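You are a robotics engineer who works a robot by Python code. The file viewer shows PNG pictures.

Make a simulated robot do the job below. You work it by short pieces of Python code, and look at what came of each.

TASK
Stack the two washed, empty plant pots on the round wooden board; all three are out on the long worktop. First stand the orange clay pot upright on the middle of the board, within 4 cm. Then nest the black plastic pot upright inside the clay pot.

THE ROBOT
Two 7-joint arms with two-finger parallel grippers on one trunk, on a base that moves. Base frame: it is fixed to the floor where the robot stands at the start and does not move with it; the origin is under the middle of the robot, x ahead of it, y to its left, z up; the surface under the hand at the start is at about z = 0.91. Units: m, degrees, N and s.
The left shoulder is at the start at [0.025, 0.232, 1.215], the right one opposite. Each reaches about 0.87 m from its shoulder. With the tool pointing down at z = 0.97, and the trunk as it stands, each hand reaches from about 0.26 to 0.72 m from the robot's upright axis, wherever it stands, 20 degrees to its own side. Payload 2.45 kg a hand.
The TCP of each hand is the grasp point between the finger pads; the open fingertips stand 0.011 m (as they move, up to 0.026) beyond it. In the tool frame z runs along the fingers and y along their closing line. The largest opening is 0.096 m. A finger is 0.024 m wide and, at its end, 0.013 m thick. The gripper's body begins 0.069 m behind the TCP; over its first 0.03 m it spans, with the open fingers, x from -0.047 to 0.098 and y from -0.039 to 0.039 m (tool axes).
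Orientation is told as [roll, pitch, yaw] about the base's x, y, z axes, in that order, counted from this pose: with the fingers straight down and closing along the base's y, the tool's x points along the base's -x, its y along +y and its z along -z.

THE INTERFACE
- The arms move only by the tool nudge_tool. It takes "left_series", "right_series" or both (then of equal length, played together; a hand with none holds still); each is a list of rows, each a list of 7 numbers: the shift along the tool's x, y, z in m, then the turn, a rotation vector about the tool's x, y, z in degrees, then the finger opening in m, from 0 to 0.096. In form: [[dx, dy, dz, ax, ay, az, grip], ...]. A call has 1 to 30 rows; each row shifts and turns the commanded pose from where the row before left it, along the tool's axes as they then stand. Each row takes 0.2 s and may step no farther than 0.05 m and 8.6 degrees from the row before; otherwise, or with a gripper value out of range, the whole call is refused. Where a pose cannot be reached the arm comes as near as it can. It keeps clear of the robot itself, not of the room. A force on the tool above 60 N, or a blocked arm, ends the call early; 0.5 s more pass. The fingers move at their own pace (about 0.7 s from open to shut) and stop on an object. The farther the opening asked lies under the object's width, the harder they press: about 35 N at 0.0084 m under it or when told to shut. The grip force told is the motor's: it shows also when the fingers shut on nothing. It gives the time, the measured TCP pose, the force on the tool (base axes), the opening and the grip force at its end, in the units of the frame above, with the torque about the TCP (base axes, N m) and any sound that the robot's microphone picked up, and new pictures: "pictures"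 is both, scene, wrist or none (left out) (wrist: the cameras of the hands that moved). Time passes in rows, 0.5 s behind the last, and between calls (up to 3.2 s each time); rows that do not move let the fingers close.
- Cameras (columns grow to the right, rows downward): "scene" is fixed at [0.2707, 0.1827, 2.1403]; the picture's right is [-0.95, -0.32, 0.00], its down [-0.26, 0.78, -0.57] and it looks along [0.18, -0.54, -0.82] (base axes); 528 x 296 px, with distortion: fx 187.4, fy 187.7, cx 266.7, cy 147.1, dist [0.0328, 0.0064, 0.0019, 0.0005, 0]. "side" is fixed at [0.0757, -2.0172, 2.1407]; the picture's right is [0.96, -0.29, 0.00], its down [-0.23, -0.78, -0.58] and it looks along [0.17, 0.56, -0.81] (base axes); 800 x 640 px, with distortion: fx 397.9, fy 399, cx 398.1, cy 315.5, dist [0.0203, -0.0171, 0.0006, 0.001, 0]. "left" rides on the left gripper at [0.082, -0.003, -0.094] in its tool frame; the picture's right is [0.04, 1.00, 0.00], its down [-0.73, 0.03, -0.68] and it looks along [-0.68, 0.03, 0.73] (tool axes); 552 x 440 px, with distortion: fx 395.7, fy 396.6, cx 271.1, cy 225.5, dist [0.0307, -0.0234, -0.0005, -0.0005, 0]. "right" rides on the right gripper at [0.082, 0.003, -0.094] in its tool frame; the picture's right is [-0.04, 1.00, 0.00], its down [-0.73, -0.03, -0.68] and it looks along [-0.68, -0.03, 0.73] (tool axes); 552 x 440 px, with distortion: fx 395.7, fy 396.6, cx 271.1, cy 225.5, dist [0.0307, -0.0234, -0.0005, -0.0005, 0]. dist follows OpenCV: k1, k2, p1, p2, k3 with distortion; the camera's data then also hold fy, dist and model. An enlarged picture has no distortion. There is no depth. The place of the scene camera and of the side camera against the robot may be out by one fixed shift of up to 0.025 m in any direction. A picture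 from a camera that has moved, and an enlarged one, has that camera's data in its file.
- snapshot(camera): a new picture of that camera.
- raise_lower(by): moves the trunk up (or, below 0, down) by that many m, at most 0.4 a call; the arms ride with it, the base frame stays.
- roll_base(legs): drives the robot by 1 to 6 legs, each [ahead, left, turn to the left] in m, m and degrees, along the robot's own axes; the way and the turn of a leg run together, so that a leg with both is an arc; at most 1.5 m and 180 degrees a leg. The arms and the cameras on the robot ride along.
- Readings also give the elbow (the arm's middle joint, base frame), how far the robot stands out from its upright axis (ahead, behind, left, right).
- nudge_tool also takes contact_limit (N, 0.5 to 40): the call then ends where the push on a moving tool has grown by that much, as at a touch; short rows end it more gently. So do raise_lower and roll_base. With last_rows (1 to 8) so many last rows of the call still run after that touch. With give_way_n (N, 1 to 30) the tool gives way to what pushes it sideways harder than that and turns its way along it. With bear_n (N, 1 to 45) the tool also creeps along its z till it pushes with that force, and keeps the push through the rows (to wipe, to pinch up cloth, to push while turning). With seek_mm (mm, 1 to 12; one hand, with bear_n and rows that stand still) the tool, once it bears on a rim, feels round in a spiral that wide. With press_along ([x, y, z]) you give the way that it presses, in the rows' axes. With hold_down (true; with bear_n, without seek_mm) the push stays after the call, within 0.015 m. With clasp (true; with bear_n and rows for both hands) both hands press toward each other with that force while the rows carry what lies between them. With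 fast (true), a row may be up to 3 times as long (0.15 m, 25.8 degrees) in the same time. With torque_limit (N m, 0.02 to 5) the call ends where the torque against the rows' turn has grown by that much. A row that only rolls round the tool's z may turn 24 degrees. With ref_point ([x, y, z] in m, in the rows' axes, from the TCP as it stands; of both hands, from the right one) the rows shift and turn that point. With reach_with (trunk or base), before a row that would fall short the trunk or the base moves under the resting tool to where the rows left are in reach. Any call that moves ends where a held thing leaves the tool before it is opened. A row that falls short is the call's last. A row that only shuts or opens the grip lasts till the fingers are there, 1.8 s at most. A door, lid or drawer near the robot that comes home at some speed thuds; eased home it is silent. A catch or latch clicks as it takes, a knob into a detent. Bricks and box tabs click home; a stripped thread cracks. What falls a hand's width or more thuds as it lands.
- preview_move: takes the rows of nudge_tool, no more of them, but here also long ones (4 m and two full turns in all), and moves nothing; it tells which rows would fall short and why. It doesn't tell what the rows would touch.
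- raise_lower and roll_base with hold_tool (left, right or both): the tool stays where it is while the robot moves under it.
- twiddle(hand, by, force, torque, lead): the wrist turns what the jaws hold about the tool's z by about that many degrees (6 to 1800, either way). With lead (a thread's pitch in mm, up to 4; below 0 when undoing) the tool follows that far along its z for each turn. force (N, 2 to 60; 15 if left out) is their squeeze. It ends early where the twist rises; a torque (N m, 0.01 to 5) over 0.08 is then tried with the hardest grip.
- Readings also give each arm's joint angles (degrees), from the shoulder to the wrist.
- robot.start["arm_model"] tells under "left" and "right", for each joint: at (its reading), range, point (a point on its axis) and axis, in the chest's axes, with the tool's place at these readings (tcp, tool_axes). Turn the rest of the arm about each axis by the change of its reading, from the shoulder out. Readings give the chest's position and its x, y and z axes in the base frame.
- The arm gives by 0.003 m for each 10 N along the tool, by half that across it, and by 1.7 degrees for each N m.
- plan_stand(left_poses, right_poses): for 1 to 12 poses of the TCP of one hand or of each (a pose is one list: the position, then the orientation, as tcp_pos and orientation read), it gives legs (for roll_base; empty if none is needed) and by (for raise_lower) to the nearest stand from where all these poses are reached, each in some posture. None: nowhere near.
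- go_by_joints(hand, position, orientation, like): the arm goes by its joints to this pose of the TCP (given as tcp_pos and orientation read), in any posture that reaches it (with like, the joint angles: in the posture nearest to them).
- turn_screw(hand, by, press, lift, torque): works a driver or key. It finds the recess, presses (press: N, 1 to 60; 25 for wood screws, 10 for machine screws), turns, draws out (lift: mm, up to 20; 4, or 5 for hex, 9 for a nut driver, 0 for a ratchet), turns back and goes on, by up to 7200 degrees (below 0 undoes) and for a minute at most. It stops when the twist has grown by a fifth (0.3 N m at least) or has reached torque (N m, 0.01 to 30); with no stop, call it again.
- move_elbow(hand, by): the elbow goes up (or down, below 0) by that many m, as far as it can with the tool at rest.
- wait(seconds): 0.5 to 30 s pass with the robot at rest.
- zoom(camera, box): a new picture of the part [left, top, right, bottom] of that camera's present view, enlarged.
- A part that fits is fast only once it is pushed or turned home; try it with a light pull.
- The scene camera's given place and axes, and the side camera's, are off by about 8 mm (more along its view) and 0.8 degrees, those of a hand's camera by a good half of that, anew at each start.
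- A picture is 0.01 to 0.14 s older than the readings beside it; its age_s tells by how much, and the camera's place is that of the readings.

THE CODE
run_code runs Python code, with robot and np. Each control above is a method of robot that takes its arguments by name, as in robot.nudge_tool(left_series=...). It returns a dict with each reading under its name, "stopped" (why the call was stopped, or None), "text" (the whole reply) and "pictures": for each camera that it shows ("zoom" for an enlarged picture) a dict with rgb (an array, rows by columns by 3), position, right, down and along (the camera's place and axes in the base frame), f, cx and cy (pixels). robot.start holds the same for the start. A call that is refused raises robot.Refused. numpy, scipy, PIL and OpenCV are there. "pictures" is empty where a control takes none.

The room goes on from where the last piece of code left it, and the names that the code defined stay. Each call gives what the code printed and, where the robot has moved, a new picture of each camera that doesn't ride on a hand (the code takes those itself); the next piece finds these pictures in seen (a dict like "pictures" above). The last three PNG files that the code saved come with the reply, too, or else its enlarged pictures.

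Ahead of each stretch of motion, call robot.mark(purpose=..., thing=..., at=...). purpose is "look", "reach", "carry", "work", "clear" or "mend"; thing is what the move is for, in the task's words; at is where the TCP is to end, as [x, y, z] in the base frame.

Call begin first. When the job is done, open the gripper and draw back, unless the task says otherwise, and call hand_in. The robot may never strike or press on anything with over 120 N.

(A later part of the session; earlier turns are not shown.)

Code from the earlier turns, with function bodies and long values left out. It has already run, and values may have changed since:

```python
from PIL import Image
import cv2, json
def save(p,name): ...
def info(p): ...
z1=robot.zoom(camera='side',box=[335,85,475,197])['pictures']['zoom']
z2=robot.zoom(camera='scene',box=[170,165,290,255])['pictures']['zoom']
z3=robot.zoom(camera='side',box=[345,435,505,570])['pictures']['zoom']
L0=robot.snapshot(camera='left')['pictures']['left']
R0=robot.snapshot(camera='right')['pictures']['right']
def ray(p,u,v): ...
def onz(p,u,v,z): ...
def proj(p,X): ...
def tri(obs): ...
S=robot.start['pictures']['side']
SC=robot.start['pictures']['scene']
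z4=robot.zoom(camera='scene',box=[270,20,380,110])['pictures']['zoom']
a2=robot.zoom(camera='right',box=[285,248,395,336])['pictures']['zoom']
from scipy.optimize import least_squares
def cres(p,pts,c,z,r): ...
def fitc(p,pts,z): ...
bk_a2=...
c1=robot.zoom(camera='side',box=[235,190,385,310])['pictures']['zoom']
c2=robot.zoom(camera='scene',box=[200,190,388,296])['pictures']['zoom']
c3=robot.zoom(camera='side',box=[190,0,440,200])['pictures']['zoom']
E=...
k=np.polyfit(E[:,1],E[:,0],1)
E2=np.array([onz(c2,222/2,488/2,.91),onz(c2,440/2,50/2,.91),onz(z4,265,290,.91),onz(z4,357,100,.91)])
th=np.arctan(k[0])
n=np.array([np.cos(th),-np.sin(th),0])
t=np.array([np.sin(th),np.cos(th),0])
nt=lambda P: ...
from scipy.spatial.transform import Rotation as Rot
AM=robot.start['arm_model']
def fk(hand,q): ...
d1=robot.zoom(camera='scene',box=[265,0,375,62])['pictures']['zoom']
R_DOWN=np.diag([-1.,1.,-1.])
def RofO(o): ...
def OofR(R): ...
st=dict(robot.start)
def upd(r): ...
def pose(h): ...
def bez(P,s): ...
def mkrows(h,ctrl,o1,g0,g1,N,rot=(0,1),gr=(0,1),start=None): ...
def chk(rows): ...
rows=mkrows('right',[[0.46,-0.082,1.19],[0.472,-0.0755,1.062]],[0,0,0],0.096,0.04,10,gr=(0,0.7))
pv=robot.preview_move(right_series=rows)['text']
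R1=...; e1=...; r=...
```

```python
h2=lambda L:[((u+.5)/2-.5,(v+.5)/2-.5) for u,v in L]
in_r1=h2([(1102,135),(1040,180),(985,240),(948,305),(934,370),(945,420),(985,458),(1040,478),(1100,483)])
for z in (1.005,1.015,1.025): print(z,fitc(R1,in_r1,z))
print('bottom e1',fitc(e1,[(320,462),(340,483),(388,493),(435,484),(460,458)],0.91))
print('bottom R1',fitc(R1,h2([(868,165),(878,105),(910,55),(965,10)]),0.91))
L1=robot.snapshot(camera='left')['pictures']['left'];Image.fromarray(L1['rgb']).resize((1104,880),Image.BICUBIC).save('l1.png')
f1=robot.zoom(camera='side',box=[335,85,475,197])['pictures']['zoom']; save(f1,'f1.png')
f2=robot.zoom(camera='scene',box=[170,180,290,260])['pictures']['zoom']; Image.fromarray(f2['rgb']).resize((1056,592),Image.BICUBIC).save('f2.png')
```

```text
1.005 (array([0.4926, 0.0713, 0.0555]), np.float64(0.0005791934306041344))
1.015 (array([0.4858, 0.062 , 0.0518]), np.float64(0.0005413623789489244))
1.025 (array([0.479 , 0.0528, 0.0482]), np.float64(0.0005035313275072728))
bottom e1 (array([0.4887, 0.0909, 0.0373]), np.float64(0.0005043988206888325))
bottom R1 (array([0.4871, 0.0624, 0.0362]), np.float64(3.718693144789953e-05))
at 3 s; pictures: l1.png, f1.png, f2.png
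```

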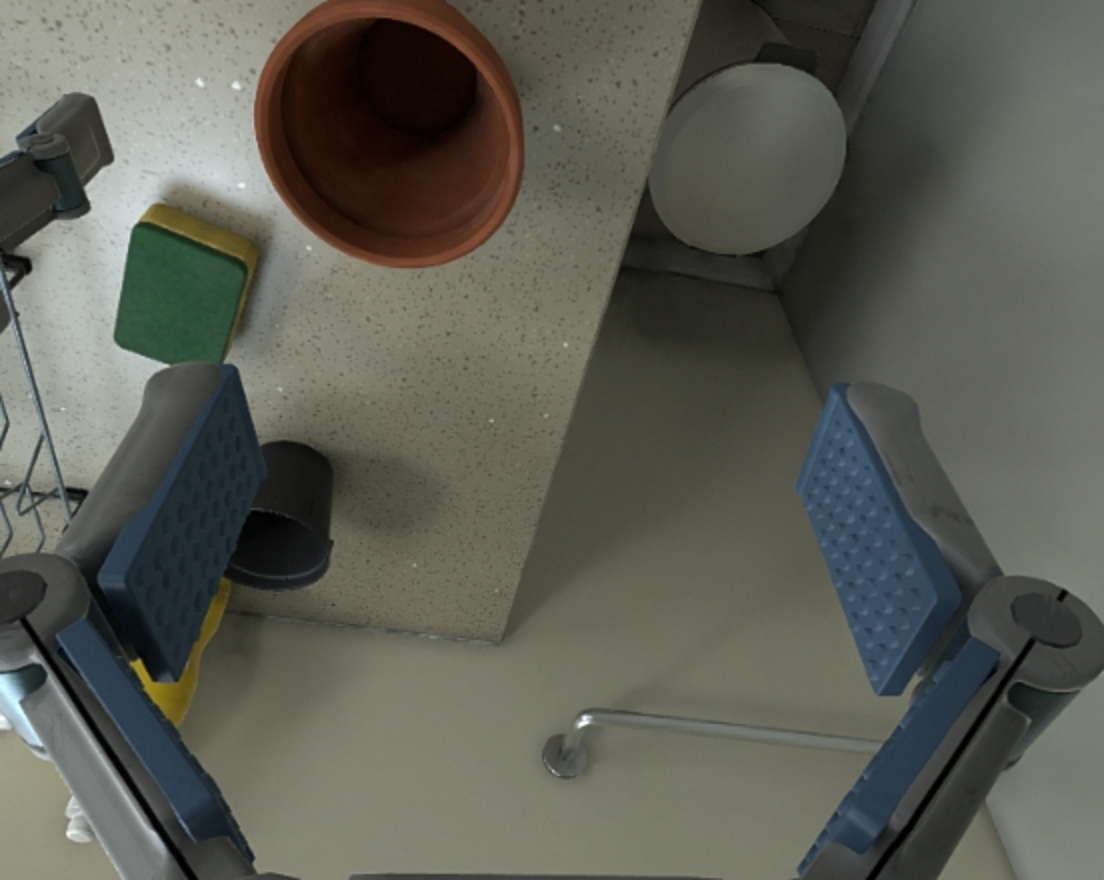

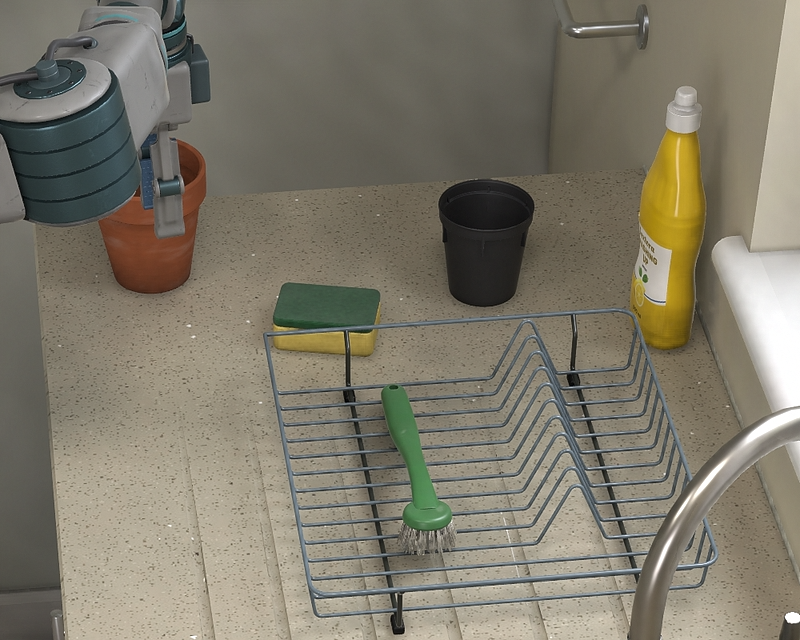

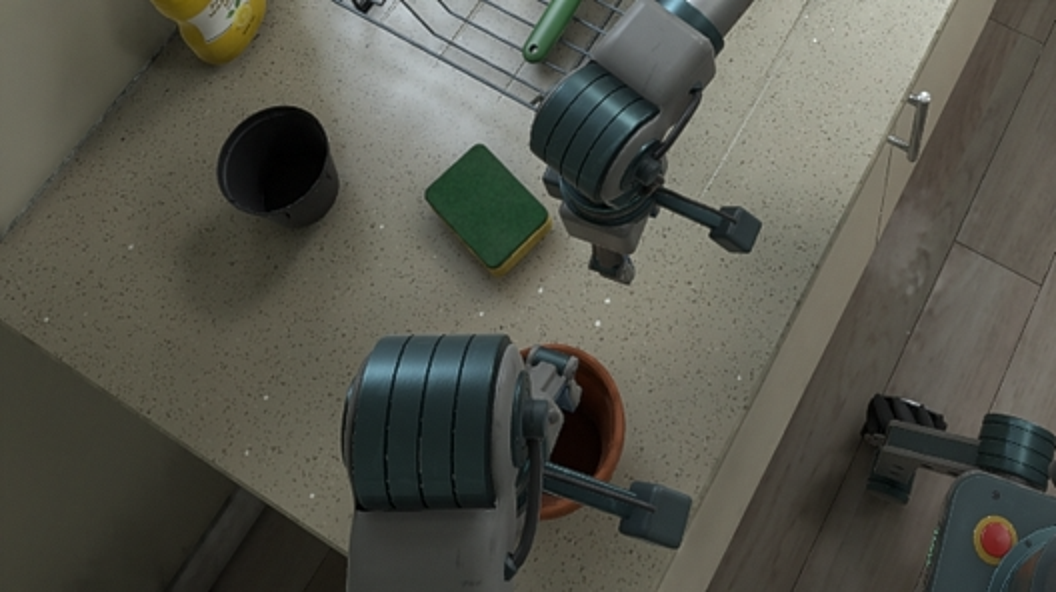

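```python
in_l1=h2([(270,112),(290,58),(330,27),(385,18),(445,35),(490,85),(507,150),(492,205),(455,242),(405,254),(345,237),(290,180)])
for z in (1.005,1.015,1.025): print(z,fitc(L1,in_l1,z))
p,R=pose('right')
for y in (-0.02,0.02):
    for x in (0.012,-0.012): print(x,y,proj(R1,p+R@np.array([x,y,0.024]))*2+.5)
p,R=pose('left')
for y in (-0.048,0.048):
    for x in (0.012,-0.012): print(x,y,proj(L1,p+R@np.array([x,y,0.011]))*2+.5)
# white specks on the worktop, seen by both hands
for a,b in (((608,173),(200,82)),((668,173),(233,87)),((631,320),(241,185))):
    print(tri([(R1,*h2([a])[0]),(L1,*h2([b])[0])]),onz(R1,*h2([a])[0],.91),onz(L1,*h2([b])[0],.91))
print('right fingertip corners in left cam', [proj(L1,pose('right')[0]+pose('right')[1]@np.array([x,0.033,0.024]))*2+.5 for x in (0.012,-0.012)])
```

```text
1.005 (array([0.4968, 0.0625, 0.0521]), np.float64(0.0011008654304529852))
1.015 (array([0.4927, 0.0643, 0.0507]), np.float64(0.0010697675378762636))
1.025 (array([0.4886, 0.066 , 0.0492]), np.float64(0.001038669645072314))
0.012 -0.02 [[415.934  287.5802]]
-0.012 -0.02 [[434.6081 397.4815]]
0.012 0.02 [[650.4606 279.4968]]
-0.012 0.02 [[643.6958 391.0103]]
0.012 -0.048 [[222.0734 319.1216]]
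-0.012 -0.048 [[254.682  435.4349]]
0.012 0.048 [[836.125  338.8066]]
-0.012 0.048 [[796.8291 450.4746]]
(array([ 0.504 , -0.0547,  0.9039]), [np.float64(0.003359701782461409), np.float64(0.0033597017824613445)]) [ 0.4977 -0.0545  0.91  ] [ 0.5054 -0.0534  0.91  ]
(array([ 0.5034, -0.0355,  0.9087]), [np.float64(0.0040057468458706185), np.float64(0.0040057468458705794)]) [ 0.4986 -0.0352  0.91  ] [ 0.5071 -0.0364  0.91  ]
(array([ 0.5623, -0.0453,  0.9025]), [np.float64(0.0031125554113007646), np.float64(0.003112555411300546)]) [ 0.5538 -0.0452  0.91  ] [ 0.562  -0.0441  0.91  ]
right fingertip corners in left cam [array([[90.5984, 71.991 ]]), array([[111.293 , 136.0419]])]
at 3 s; pictures: none, as the robot has not moved
```

```python
rr=mkrows('right',[[0.483,-0.015,1.064],[0.487,0.007,1.052]],[0,0,0],0.04,0.04,6)
rl=mkrows('left',[[0.47,0.225,1.235]],[0,0,20],0.096,0.06,6);chk(rr);chk(rl)
pv=robot.preview_move(right_series=rr,left_series=rl)['text'];print(pv)
if 'short' not in pv:
    robot.mark(purpose='reach',thing='orange clay pot',at=[0.487,0.007,1.021])
    r=upd(robot.nudge_tool(right_series=rr,left_series=rl));print(r['text'])
    R2=robot.snapshot(camera='right')['pictures']['right']
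    def circ(c,r,N=48): a=np.linspace(0,2*np.pi,N,endpoint=False); return np.c_[c[0]+r*np.cos(a),c[1]+r*np.sin(a),np.full(N,c[2])]
    def show(p,name,sets=(),s=2):
        im=cv2.resize(np.asarray(p['rgb']).astype(np.uint8),None,fx=s,fy=s,interpolation=cv2.INTER_CUBIC)
        for P,col in zip(sets,[(0,255,0),(255,255,0),(0,255,255),(255,0,255)]):
            for u,v in proj(p,P):
                if abs(u)<5000 and abs(v)<5000: cv2.circle(im,(int(round((u+.5)*s-.5)),int(round((v+.5)*s-.5))),2,col,-1)
        Image.fromarray(im).save(name)
    show(R2,'r2.png',[circ([0.486,0.0622,1.015],0.0518)])
```

```text
max step 0.0206 0.07
max step 0.0265 4.79
every row is in reach
time_s: 5.5
left_tcp_pos: [0.469, 0.2256, 1.2358]
left_orientation: [0.1, 0.0, 19.7]
left_wrist_force: [-0.2, -0.6, -0.4]
left_torque: [-0.01, -0.02, 0.0]
left_finger_gap: 0.0597
left_gripper_force: 0.1
left_joint angles: [122.8, 43.6, -94.6, 93.8, -66.1, 105.1, -107.8]
left_elbow: [0.255, 0.4456, 1.3551]
right_tcp_pos: [0.4853, 0.0085, 1.0533]
right_orientation: [-0.1, -0.2, -0.2]
right_wrist_force: [1.3, -0.2, 0.2]
right_torque: [0.01, -0.01, 0.03]
right_finger_gap: 0.0403
right_gripper_force: 0.0
right_joint angles: [101.3, 14.4, -95.0, 88.4, -80.8, 87.8, -106.5]
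right_elbow: [0.3577, -0.2911, 1.2685]
left joints allow a turn about the tool's z of: [60.0, -300.0]
right joints allow a turn about the tool's z of: [300.0, -60.0]
trunk travel left (down, up): [-0.382, 0.185]
robot x, y, heading: [0.0032, 0.0006, 0.2]
stands out: [0.533, 0.276, 0.52, 0.35]
chest position: [0.0101, 0.0022, 1.2127]
chest axes: [[0.9996, 0.0, -0.0299], [0.0, 1.0, -0.0014], [0.0299, 0.0014, 0.9996]]
at 6 s; pictures: scene, side, r2.png
```

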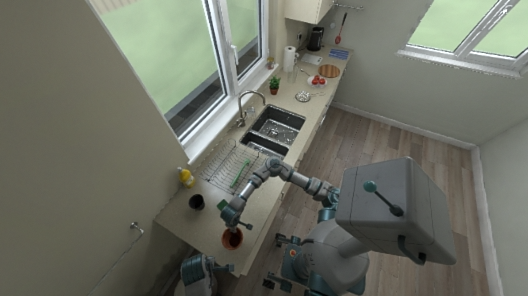

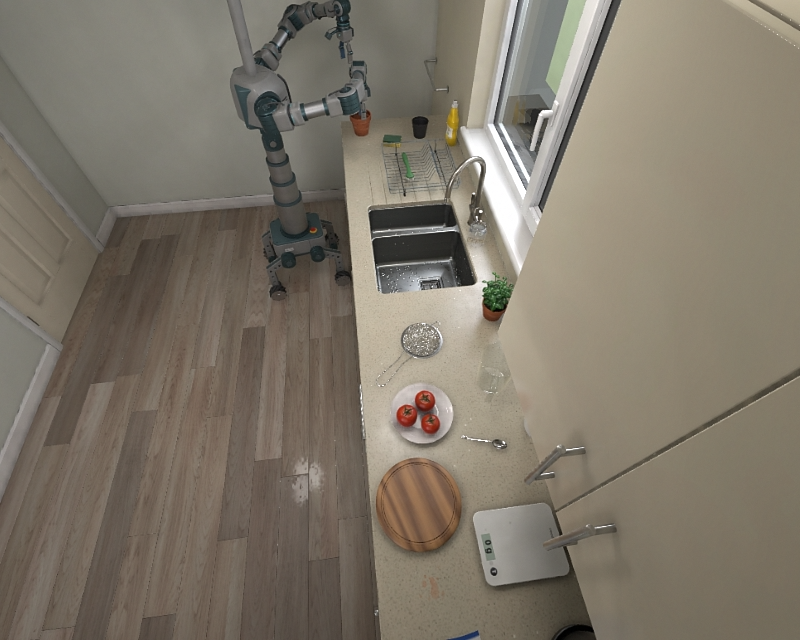

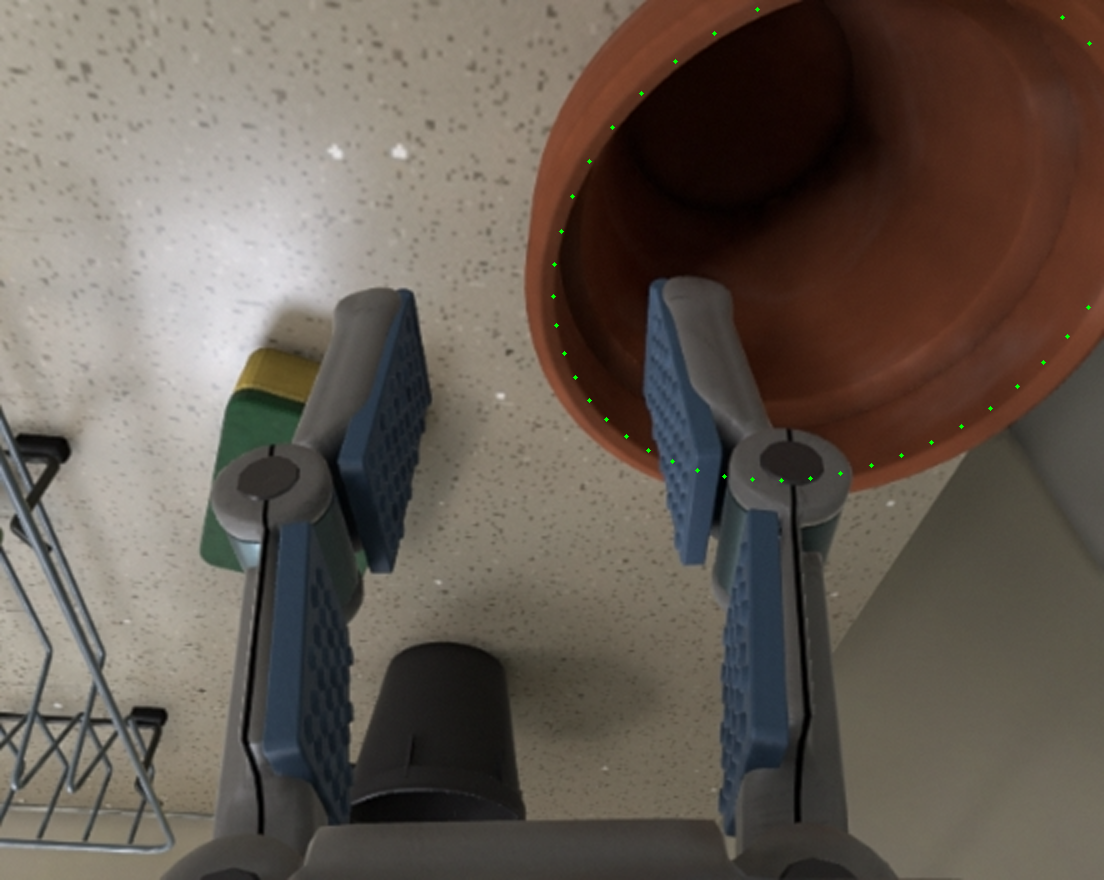

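```python
rr=mkrows('right',[[0.4865,0.008,1.0205]],[0,0,0],0.04,0.026,4)+[[0,0,0,0,0,0,0.012],[0,0,0,0,0,0,0.0]]
r=upd(robot.nudge_tool(right_series=rr));print(r['text'])
R3=robot.snapshot(camera='right')['pictures']['right']
show(R3,'r3.png',[circ([0.486,0.063,1.015],0.0518)])
e2=robot.zoom(camera='side',box=[325,90,400,150])['pictures']['zoom']; save(e2,'e2.png')
```

```text
time_s: 8.1
left_tcp_pos: [0.469, 0.2261, 1.2355]
left_orientation: [0.1, 0.1, 19.7]
left_wrist_force: [-0.7, -0.8, -0.7]
left_mean force: [0.07, -0.1, -0.2]
left_torque: [-0.01, 0.03, -0.01]
left_finger_gap: 0.0597
left_gripper_force: 0.1
left_joint angles: [122.7, 43.6, -94.6, 93.7, -66.1, 105.1, -107.8]
left_elbow: [0.255, 0.4456, 1.3551]
right_tcp_pos: [0.4864, 0.0084, 1.0205]
right_orientation: [0.7, 0.6, 0.4]
right_wrist_force: [0.0, 2.0, 1.6]
right_mean force: [-0.22, 0.97, 1.13]
right_torque: [0.33, 0.06, 0.03]
right_finger_gap: 0.0075
right_gripper_force: 35.0
right_joint angles: [98.2, 14.7, -96.2, 88.4, -82.9, 85.1, -107.3]
right_elbow: [0.3602, -0.2909, 1.2495]
right joints allow a turn about the tool's z of: [300.0, -60.0]
trunk travel left (down, up): [-0.382, 0.185]
robot x, y, heading: [0.0032, 0.0006, 0.2]
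stands out: [0.536, 0.276, 0.521, 0.353]
chest position: [0.0106, 0.0011, 1.2124]
chest axes: [[0.9996, 0.0, -0.0299], [0.0, 1.0, -0.0019], [0.0299, 0.0019, 0.9996]]
at 8 s; pictures: scene, side, r3.png, e2.png
```

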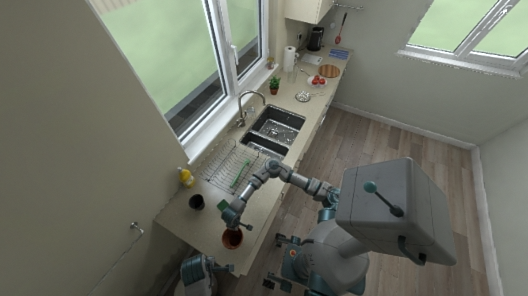

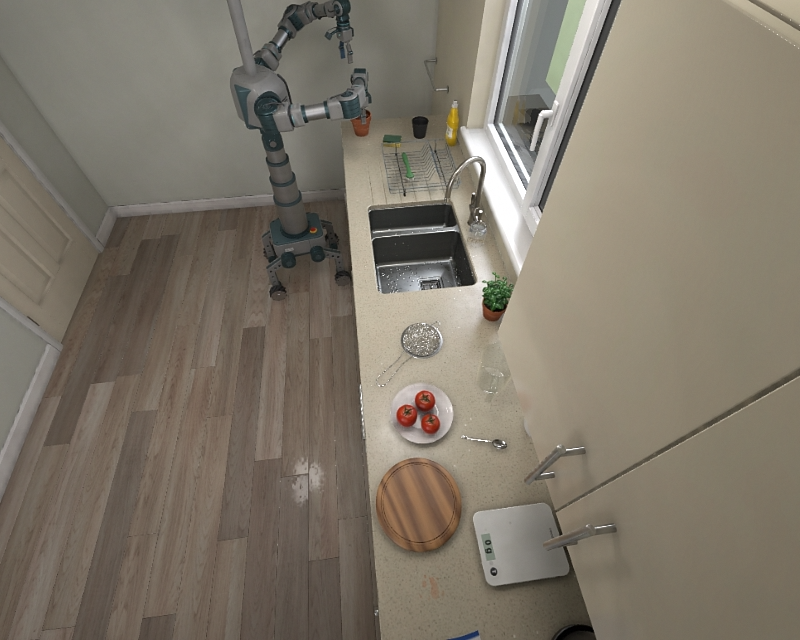

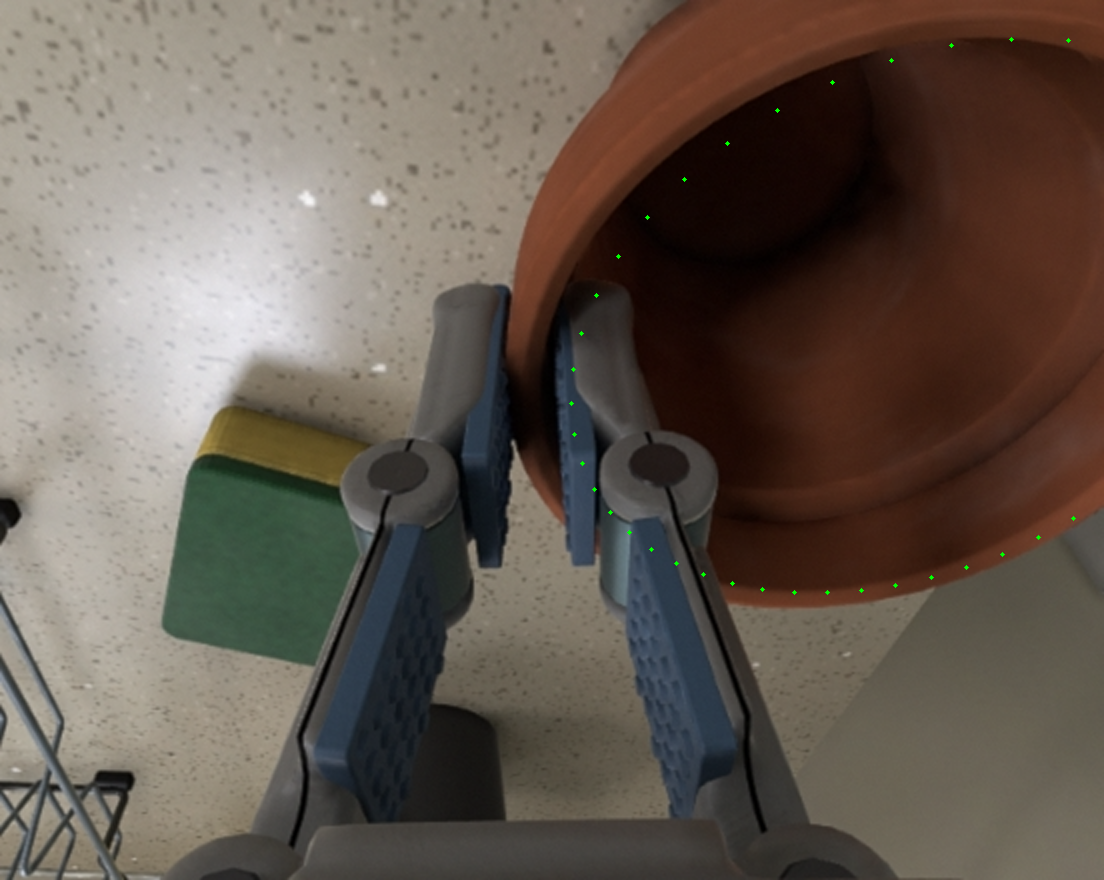

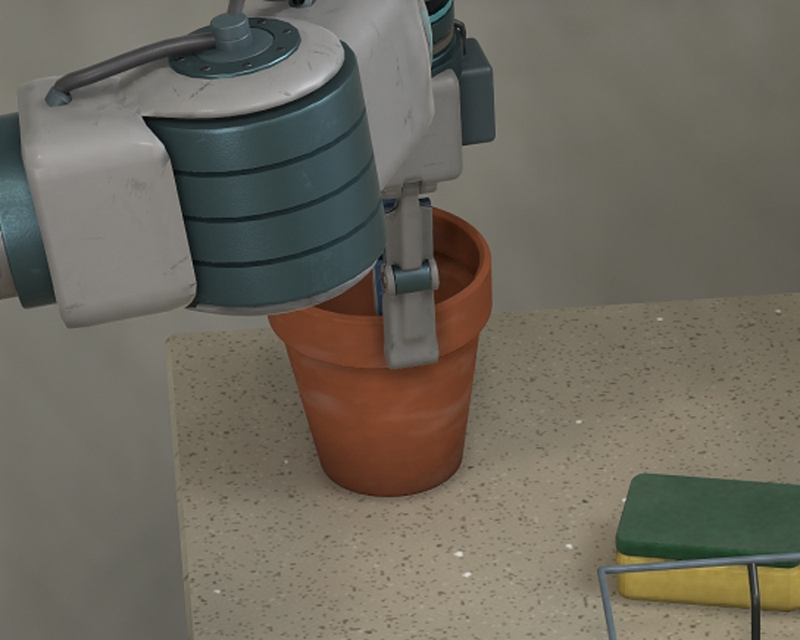

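```python
rr=mkrows('right',[[0.4864,0.0084,1.13],[0.46,-0.06,1.15],[0.41,-0.2,1.15]],[0,0,0],0,0,13);chk(rr)
pv=robot.preview_move(right_series=rr)['text'];print(pv)
if 'short' not in pv:
    robot.mark(purpose='carry',thing='orange clay pot',at=[0.41,-0.2,1.15])
    r=upd(robot.nudge_tool(right_series=rr));print(r['text'])
    R4=robot.snapshot(camera='right')['pictures']['right'];show(R4,'r4.png')
    L2=robot.snapshot(camera='left')['pictures']['left'];show(L2,'l2.png');L2pose=pose('left')
    e3=robot.zoom(camera='side',box=[310,70,435,170])['pictures']['zoom']; save(e3,'e3.png')
```

```text
max step 0.0341 0.12
every row is in reach
time_s: 11.7
left_tcp_pos: [0.468, 0.2237, 1.2362]
left_orientation: [0.2, 0.0, 19.7]
left_wrist_force: [0.4, 0.6, 0.4]
left_torque: [-0.01, 0.03, 0.03]
left_finger_gap: 0.0597
left_gripper_force: 0.0
left_joint angles: [122.6, 43.7, -94.7, 93.8, -66.2, 105.1, -107.9]
left_elbow: [0.255, 0.4456, 1.3551]
right_tcp_pos: [0.4111, -0.1998, 1.1498]
right_orientation: [-0.7, -0.4, 0.1]
right_wrist_force: [0.4, -0.8, -5.0]
right_torque: [-0.28, 0.0, 0.01]
right_finger_gap: 0.0075
right_gripper_force: 34.4
right_joint angles: [111.2, 49.3, -88.4, 114.9, -71.9, 99.9, -112.9]
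right_elbow: [0.2548, -0.4726, 1.2954]
right joints allow a turn about the tool's z of: [300.0, -60.0]
trunk travel left (down, up): [-0.382, 0.185]
robot x, y, heading: [0.0032, 0.0006, 0.2]
stands out: [0.522, 0.276, 0.518, 0.538]
chest position: [0.0104, -0.0002, 1.2137]
chest axes: [[0.9996, 0.0, -0.0296], [0.0, 1.0, 0.0002], [0.0296, -0.0002, 0.9996]]
at 12 s; pictures: scene, side, r4.png, l2.png, e3.png
```

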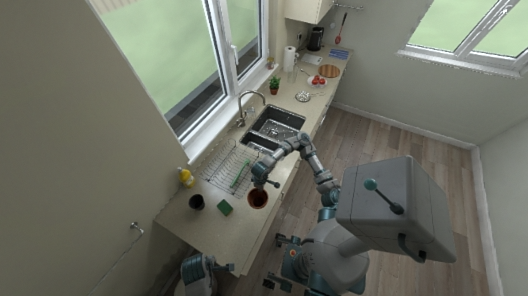

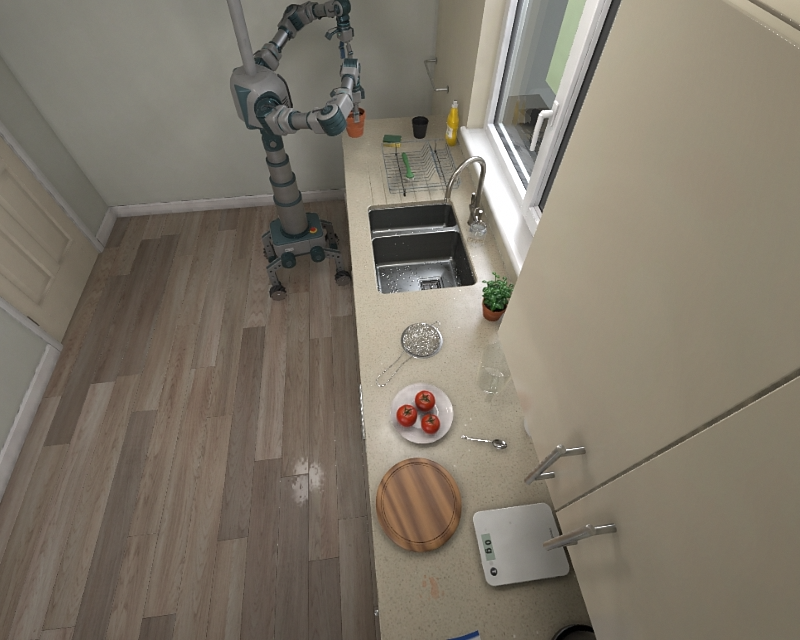

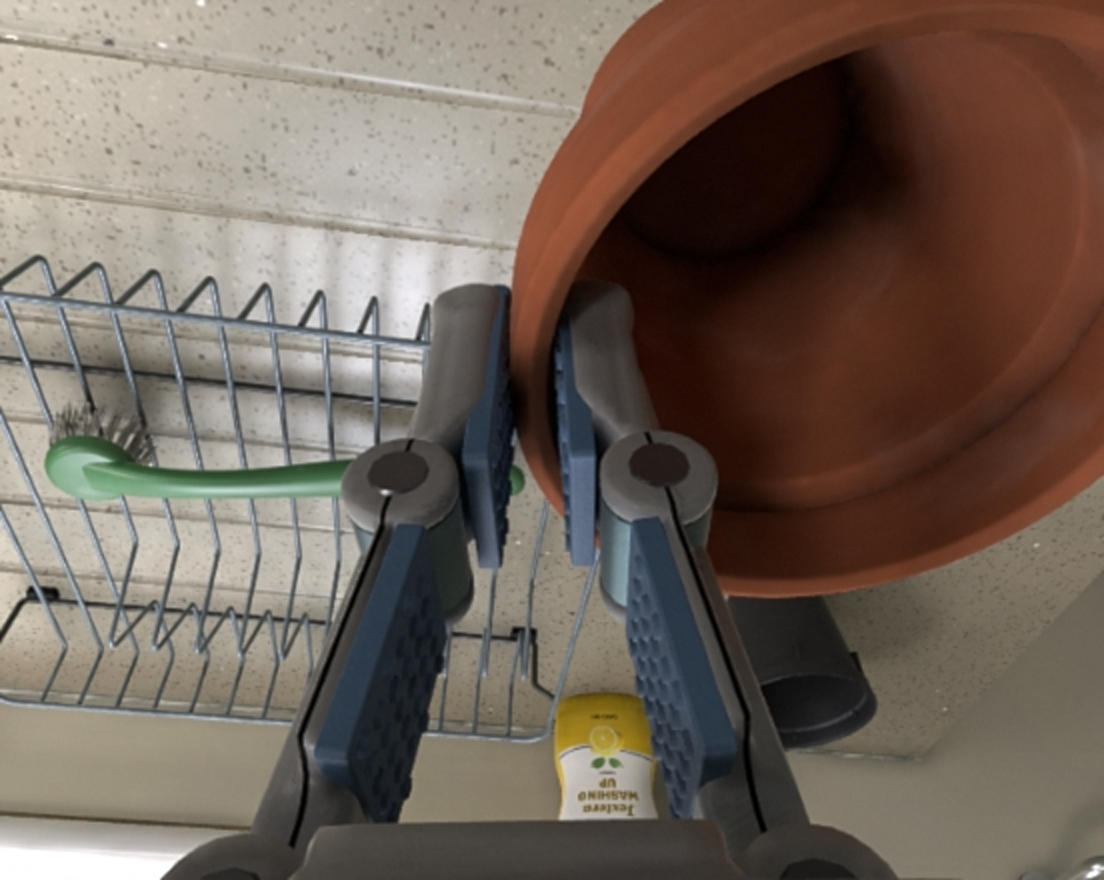

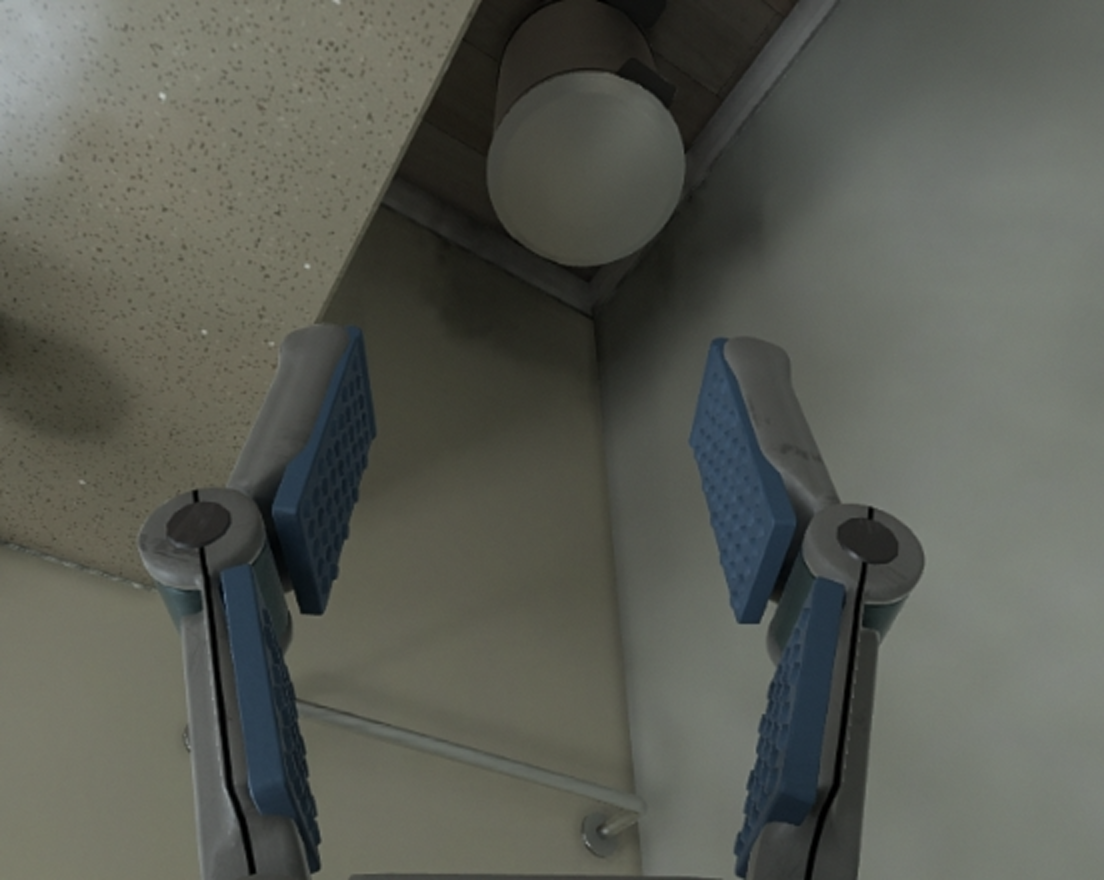

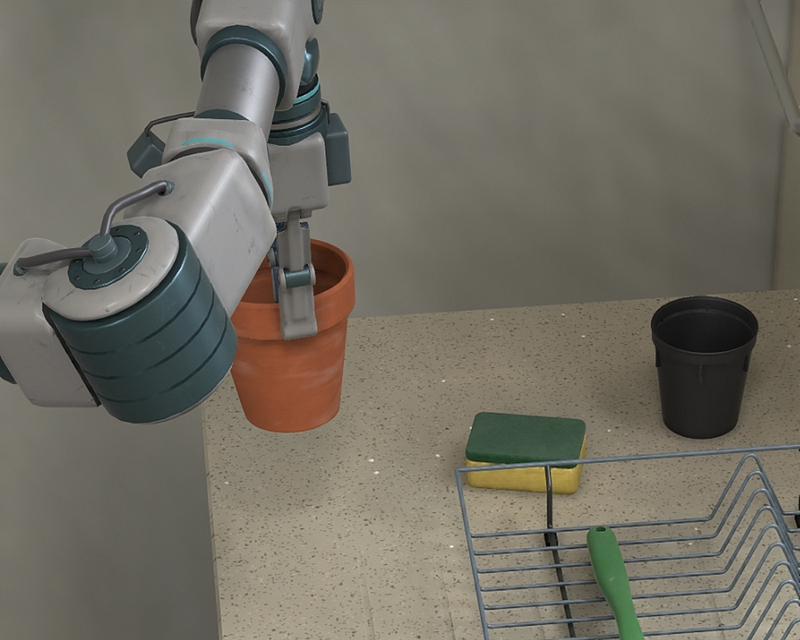

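```python
W=lambda a,b,z=0: a*n+b*t+np.array([0,0,z])
HD=-np.degrees(th)
def leg(fr,to):
    d=np.array(to[:2])-np.array(fr[:2]);dth=np.radians(to[2]-fr[2]);a=-(np.radians(fr[2])+dth/2)
    v=np.array([[np.cos(a),-np.sin(a)],[np.sin(a),np.cos(a)]])@d/np.sinc(dth/2/np.pi)
    return [float(v[0]),float(v[1]),float(np.degrees(dth))]
B=W(0.082,-0.135);lg=leg(st['robot x, y, heading'],[B[0],B[1],HD]);print(lg)
robot.mark(purpose='reach',thing='black plastic pot',at=[0.75,-0.036,1.008])
r=upd(robot.roll_base(legs=[lg]));print(r['text'])
L3=robot.snapshot(camera='left')['pictures']['left'];L3pose=pose('left');show(L3,'l3.png',[circ([0.79,-0.056,0.993],0.0458)])
g1=robot.zoom(camera='side',box=[397,109,443,146])['pictures']['zoom']; save(g1,'g1.png')
```

```text
[0.06729215104748464, -0.14244340899061472, -9.650300298928954]
time_s: 13.7
left_tcp_pos: [0.5536, -0.0106, 1.2381]
left_orientation: [0.2, -0.1, 9.9]
left_wrist_force: [0.3, 0.5, 0.0]
left_torque: [0.04, -0.01, -0.01]
left_finger_gap: 0.0597
left_gripper_force: 0.2
left_joint angles: [122.6, 43.6, -94.7, 93.8, -66.2, 105.1, -107.8]
left_elbow: [0.3818, 0.2457, 1.3536]
right_tcp_pos: [0.4225, -0.4186, 1.1491]
right_orientation: [-0.3, -0.3, -9.7]
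right_wrist_force: [-0.2, 0.6, -5.8]
right_torque: [-0.28, 0.03, 0.0]
right_finger_gap: 0.0075
right_gripper_force: 34.7
right_joint angles: [111.1, 49.6, -88.4, 115.0, -71.8, 99.7, -113.1]
right_elbow: [0.2254, -0.6603, 1.2994]
trunk travel left (down, up): [-0.382, 0.185]
robot x, y, heading: [0.054, -0.1518, -9.7]
stands out: [0.522, 0.305, 0.516, 0.542]
chest position: [0.0635, -0.1549, 1.2138]
chest axes: [[0.9853, -0.1683, -0.0295], [0.1685, 0.9857, 0.002], [0.0287, -0.0069, 0.9996]]
at 14 s; pictures: scene, side, l3.png, g1.png
```

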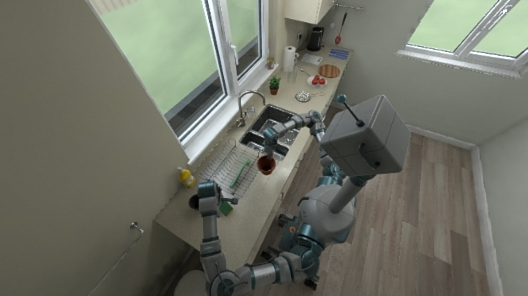

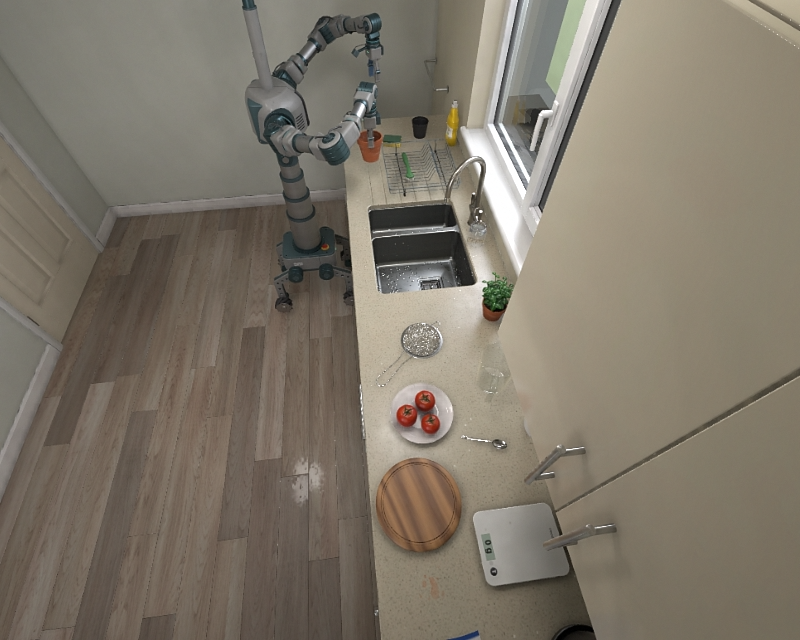

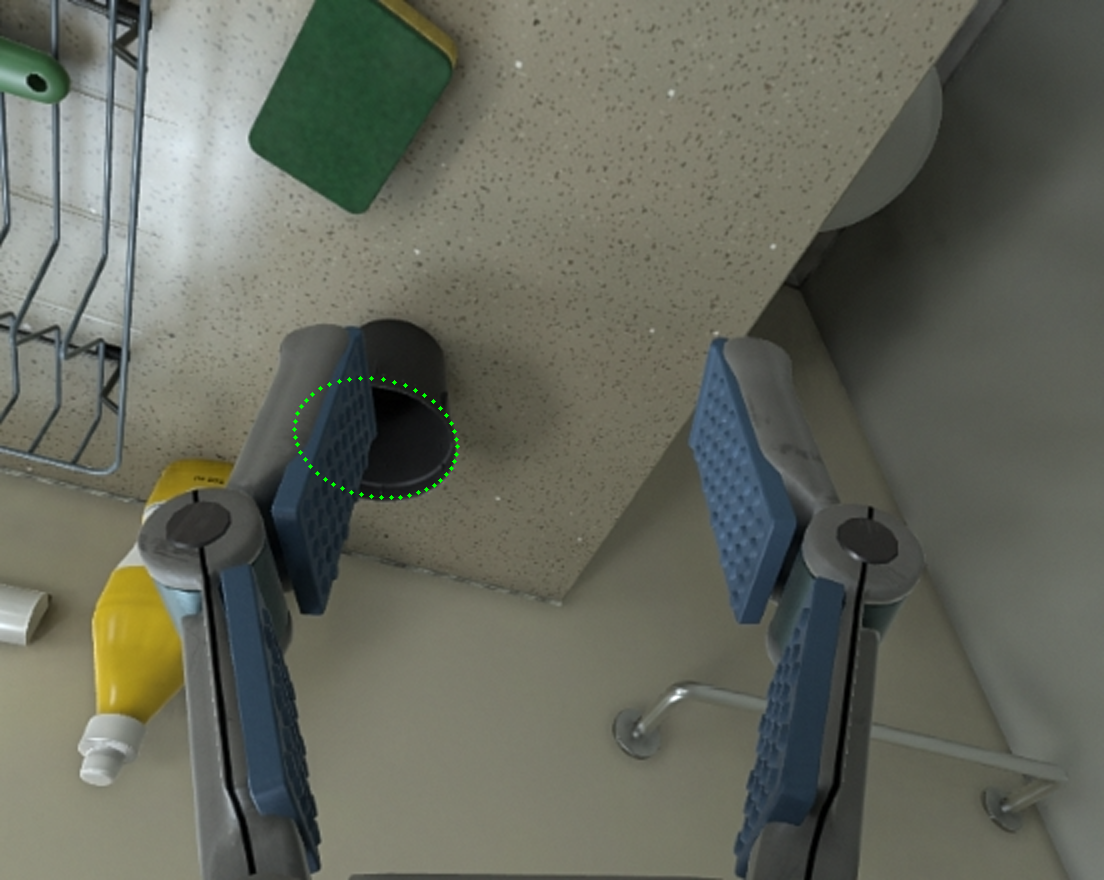

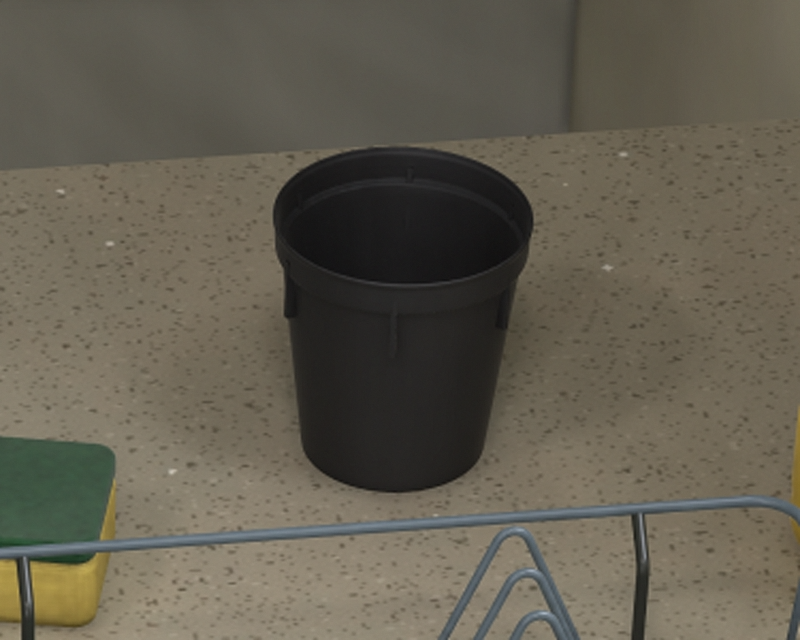

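```python
def corr(p,x):
    q=dict(p);M=np.array([p['right'],p['down'],p['along']]).T
    q['position']=np.array(p['position'])+M@x[:3];M2=M@Rot.from_rotvec(x[3:6]).as_matrix()
    q['right'],q['down'],q['along']=M2.T;return q
def intool(p,ps):
    P,R=ps;q=dict(p);q['position']=R.T@(np.array(p['position'])-P)
    for k in('right','down','along'):q[k]=R.T@np.array(p[k])
    return q
R5=robot.snapshot(camera='right')['pictures']['right']
TL=intool(L3,L3pose);TR=intool(R5,pose('right'));print(TL['position'],TL['along'],TR['position'],TR['along'])
sp={'A':{'R1':(608,173),'R2':(335,152),'R3':(307,198),'L1':(200,82)},'B':{'R1':(668,173),'R2':(400,152),'R3':(378,199),'L1':(233,87)},
'C':{'R1':(631,320),'R2':(500,396),'R3':(379,368),'L1':(241,185)},'D':{'R1':(610,577),'R2':(438,582),'L1':(309,247),'L3':(518,64)},
'E':{'L1':(435,247),'L2':(162,96),'L3':(671,92),'R2':(890,503),'R1':(1060,501)},'F':{'L1':(566,344),'L2':(307,266),'L3':(773,246)},
'G':{'L1':(491,420),'L2':(204,332),'L3':(652,330)},'H':{'L1':(415,565),'L2':(81,482),'L3':(497,498),'R2':(604,768)},'I':{'L1':(280,389),'L3':(417,251)}}
tipz=lambda g:0.026-0.055+np.sqrt(0.055**2-(g/2-0.0103)**2)
fo=[('R',0.0403,[(412,292),(652,283),(430,398),(646,392),(268,478),(791,462)]),('R',0.0075,[None,None,None,None,(398,471),(659,465)]),
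('L',0.0958,[(232,365),(835,385),(266,475),(797,490),None,(1046,619)]),('L',0.0597,[(360,329),(714,340),(376,433),(690,441),(198,523),(867,541)])]
def res(x):
    c={'L':x[:6],'R':x[6:12]};zt=x[12];pv=x[13:16];tp=x[16:18];o=[]
    for i,(k,d) in enumerate(sp.items()):
        X=[x[18+2*i],x[19+2*i],zt]
        for nm,uv in d.items(): o+=list((proj(corr(globals()[nm],c[nm[0]]),X)[0]*2+.5-uv)/2.5)
    for h,g,uvs in fo:
        cam=corr(TL if h=='L' else TR,c[h]);z=tipz(g)
        Xs=[[tp[0],-g/2,z+tp[1]],[tp[0],g/2,z+tp[1]],[-tp[0],-g/2,z+tp[1]],[-tp[0],g/2,z+tp[1]],[pv[0],-g/2-pv[1],z-pv[2]],[pv[0],g/2+pv[1],z-pv[2]]]
        for X,uv in zip(Xs,uvs):
            if uv: o+=list((proj(cam,X)[0]*2+.5-uv)/2.5)
    for h in 'LR': o+=list(c[h][:3]/0.005)+list(c[h][3:]/np.radians(0.5))
    o+=[(zt-0.91)/0.005,(tp[0]-0.0115)/0.0005,(tp[1]+0.0005)/0.0005,(pv[0]-0.014)/0.003]
    return np.array(o)
x0=np.r_[np.zeros(12),0.91,0.014,0.013,0.045,0.0115,0,np.ravel([onz(L1,*h2([d['L1']])[0],.91)[:2] for d in sp.values()])]
s=least_squares(res,x0,loss='soft_l1',x_scale=0.01);X=s.x;CL,CR=X[:6],X[6:12]
print(CL[:3],np.degrees(CL[3:]),CR[:3],np.degrees(CR[3:]),X[12:18],np.abs(s.fun).max(),np.sqrt(np.mean(s.fun**2)))
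ZT=X[12]
print('bottom',fitc(corr(a2,CR),[(137,105),(160,73),(200,54),(245,48),(290,57),(322,82)],ZT))
for z in (0.985,0.99,0.995): print(z,fitc(corr(a2,CR),bk_a2,z))
for yaw in (40,55,70,80):
    u=np.array([-np.sin(np.radians(yaw)),np.cos(np.radians(yaw)),0]);G=np.array([0.79,-0.056,1.04])+0.045*u
    rl=mkrows('left',[[0.72,-0.03,1.16],G],[0,0,yaw],0.06,0.03,13)
    print(yaw,G,robot.preview_move(left_series=rl+[[0,0,0.033,0,0,0,0.03]])['text'])
```

```text
[ 0.082  -0.0036 -0.0923] [-0.6766  0.0279  0.7359] [ 0.0803  0.0015 -0.0951] [-0.6777 -0.028   0.7349]
[ 0.0024 -0.0057 -0.0029] [-0.0281 -0.3861  0.231 ] [ 0.0042 -0.0013  0.0025] [ 0.8713 -0.5074 -0.2151] [ 0.9094  0.0121  0.0126  0.0456  0.0116 -0.0005] 70.71792347928718 13.434955551889338
bottom (array([ 0.7727, -0.0599,  0.032 ]), np.float64(0.00020915942324974818))
0.985 (array([ 0.7805, -0.0576,  0.045 ]), np.float64(0.00057132270493504))
0.99 (array([ 0.7735, -0.0587,  0.0444]), np.float64(0.0005634873318532407))
0.995 (array([ 0.7666, -0.0597,  0.0438]), np.float64(0.0005556519586437589))
40 [ 0.7611 -0.0215  1.04  ] every row is in reach
55 [ 0.7531 -0.0302  1.04  ] every row is in reach
70 [ 0.7477 -0.0406  1.04  ] every row is in reach
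80 [ 0.7457 -0.0482  1.04  ] every row is in reach
at 14 s; pictures: scene, side
```

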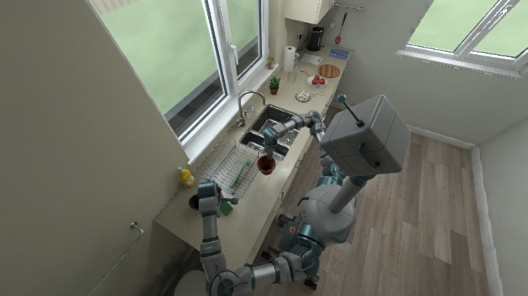

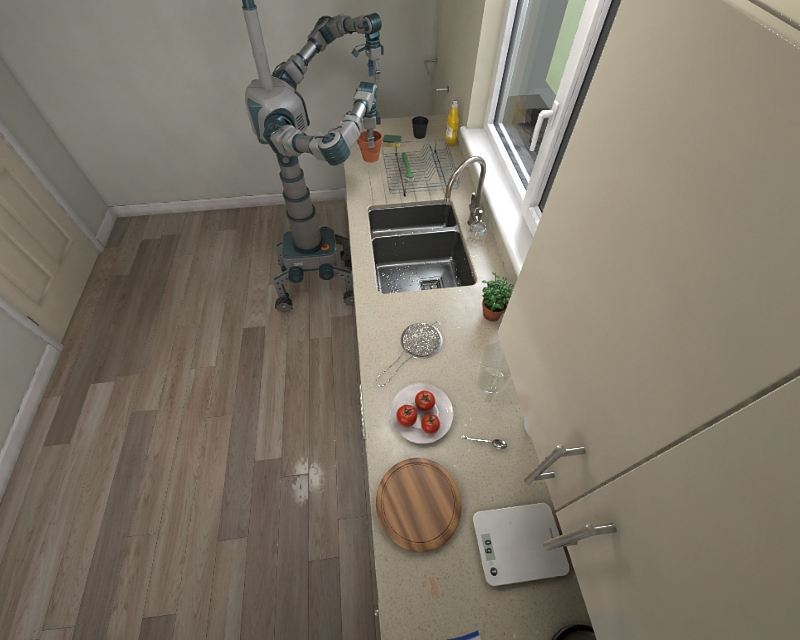

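```python
lab=[(k,nm) for k,d in sp.items() for nm in d]+[(h,g,i) for h,g,u in fo for i,uv in enumerate(u) if uv]
for l,e in zip(lab,s.fun.reshape(-1,2)): print(l,(e*2.5).round(1))
print([ (nm,np.array(globals()[nm]['position'])) for nm in ('R1','R2','R3','L1','L2','L3')])
```

```text
('A', 'R1') [0.6 2.1]
('A', 'R2') [-2.1 -2.9]
('A', 'R3') [2.4 2.7]
('A', 'L1') [-1.5 -8. ]
('B', 'R1') [-0.2  1.9]
('B', 'R2') [-4.  -2.5]
('B', 'R3') [1.9 2.1]
('B', 'L1') [  1.5 -10. ]
('C', 'R1') [1.5 5.2]
('C', 'R2') [-104.   -84.1]
('C', 'R3') [2.  4.3]
('C', 'L1') [-0.5 -7.4]
('D', 'R1') [  9.3 -17.6]
('D', 'R2') [  0.9 -22.3]
('D', 'L1') [-28.8 113.8]
('D', 'L3') [-85.7 150. ]
('E', 'L1') [4.4 1.5]
('E', 'L2') [1.4 4.2]
('E', 'L3') [7.9 2.2]
('E', 'R2') [-176.8 -106.3]
('E', 'R1') [-141.8  -97.4]
('F', 'L1') [-0.3 -0.1]
('F', 'L2') [-3.1  1.1]
('F', 'L3') [ 3.5 -0.3]
('G', 'L1') [ 0.2 -0.1]
('G', 'L2') [-3.1  0.5]
('G', 'L3') [ 2.5 -0. ]
('H', 'L1') [-0.2 -1.2]
('H', 'L2') [-0.8  0.1]
('H', 'L3') [ 3.4 -0.7]
('H', 'R2') [-0.7 14.4]
('I', 'L1') [-1.1 -0.2]
('I', 'L3') [0.8 0.4]
('R', 0.0403, 0) [ 1.  -0.5]
('R', 0.0403, 1) [1.8 0. ]
('R', 0.0403, 2) [2.3 2.8]
('R', 0.0403, 3) [1.7 2.3]
('R', 0.0403, 4) [-1.7 -1. ]
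('R', 0.0403, 5) [1.  0.8]
('R', 0.0075, 4) [-1.3 -0.2]
('R', 0.0075, 5) [-1.7 -1.3]
('L', 0.0958, 0) [1.1 0.9]
('L', 0.0958, 1) [ 0.6 -1.1]
('L', 0.0958, 2) [-2.5 -3. ]
('L', 0.0958, 3) [ 1.7 -3.6]
('L', 0.0958, 5) [-0.1 -0.5]
('L', 0.0597, 0) [0.9 0.3]
('L', 0.0597, 1) [-1.5  0.2]
('L', 0.0597, 2) [-0.1 -0.1]
('L', 0.0597, 3) [0.4 0.8]
('L', 0.0597, 4) [0.4 1.7]
('L', 0.0597, 5) [-2.   0.6]
[('R1', array([ 0.3885, -0.0705,  1.1581])), ('R2', array([0.4042, 0.012 , 1.1472])), ('R3', array([0.4052, 0.0085, 1.1155])), ('L1', array([0.3526, 0.1241, 1.359 ])), ('L2', array([0.393 , 0.1948, 1.3293])), ('L3', array([ 0.4733, -0.0286,  1.3302]))]
at 14 s; pictures: none, as the robot has not moved
```

```python
del sp['C']['R2'];sp['D']={'L1':(309,247),'L3':(518,64),'R2':(500,396)};sp['I'].update({'R1':(610,577),'R2':(438,582)});del sp['E']['R1'],sp['E']['R2']
TL['position']=np.array([0.082,-0.003,-0.094]);TR['position']=np.array([0.082,0.003,-0.094])
s=least_squares(res,x0,loss='soft_l1',x_scale=0.01);X=s.x;CL,CR=X[:6],X[6:12];ZT=X[12]
print(CL[:3],np.degrees(CL[3:]),CR[:3],np.degrees(CR[3:]),X[12:18],np.abs(s.fun).max(),np.sqrt(np.mean(s.fun**2)))
lab=[(k,nm) for k,d in sp.items() for nm in d]+[(h,g,i) for h,g,u in fo for i,uv in enumerate(u) if uv]
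for l,e in zip(lab,s.fun.reshape(-1,2)):
    if np.abs(e).max()>1.5: print(l,(e*2.5).round(1))
print('bottom',fitc(corr(a2,CR),[(137,105),(160,73),(200,54),(245,48),(290,57),(322,82)],ZT))
for z in (0.985,0.99,0.995): print(z,fitc(corr(a2,CR),bk_a2,z))
```

```text
[ 0.0017 -0.0069 -0.0018] [-0.0087 -0.3188  0.1742] [ 0.0027 -0.0005  0.0023] [ 0.303  -0.4398 -0.0088] [ 0.9061  0.0123  0.0126  0.0456  0.0117 -0.0006] 2.136568982145218 0.6280879743072308
('A', 'R3') [5.3 2.4]
('B', 'R3') [4.9 2.4]
bottom (array([ 0.788 , -0.0597,  0.0326]), np.float64(0.00020065287456987047))
0.985 (array([ 0.7934, -0.0578,  0.0461]), np.float64(0.0005246000673771178))
0.99 (array([ 0.7863, -0.0588,  0.0455]), np.float64(0.0005174191870924438))
0.995 (array([ 0.7792, -0.0599,  0.0448]), np.float64(0.0005102383068567307))
at 14 s; pictures: none, as the robot has not moved
```

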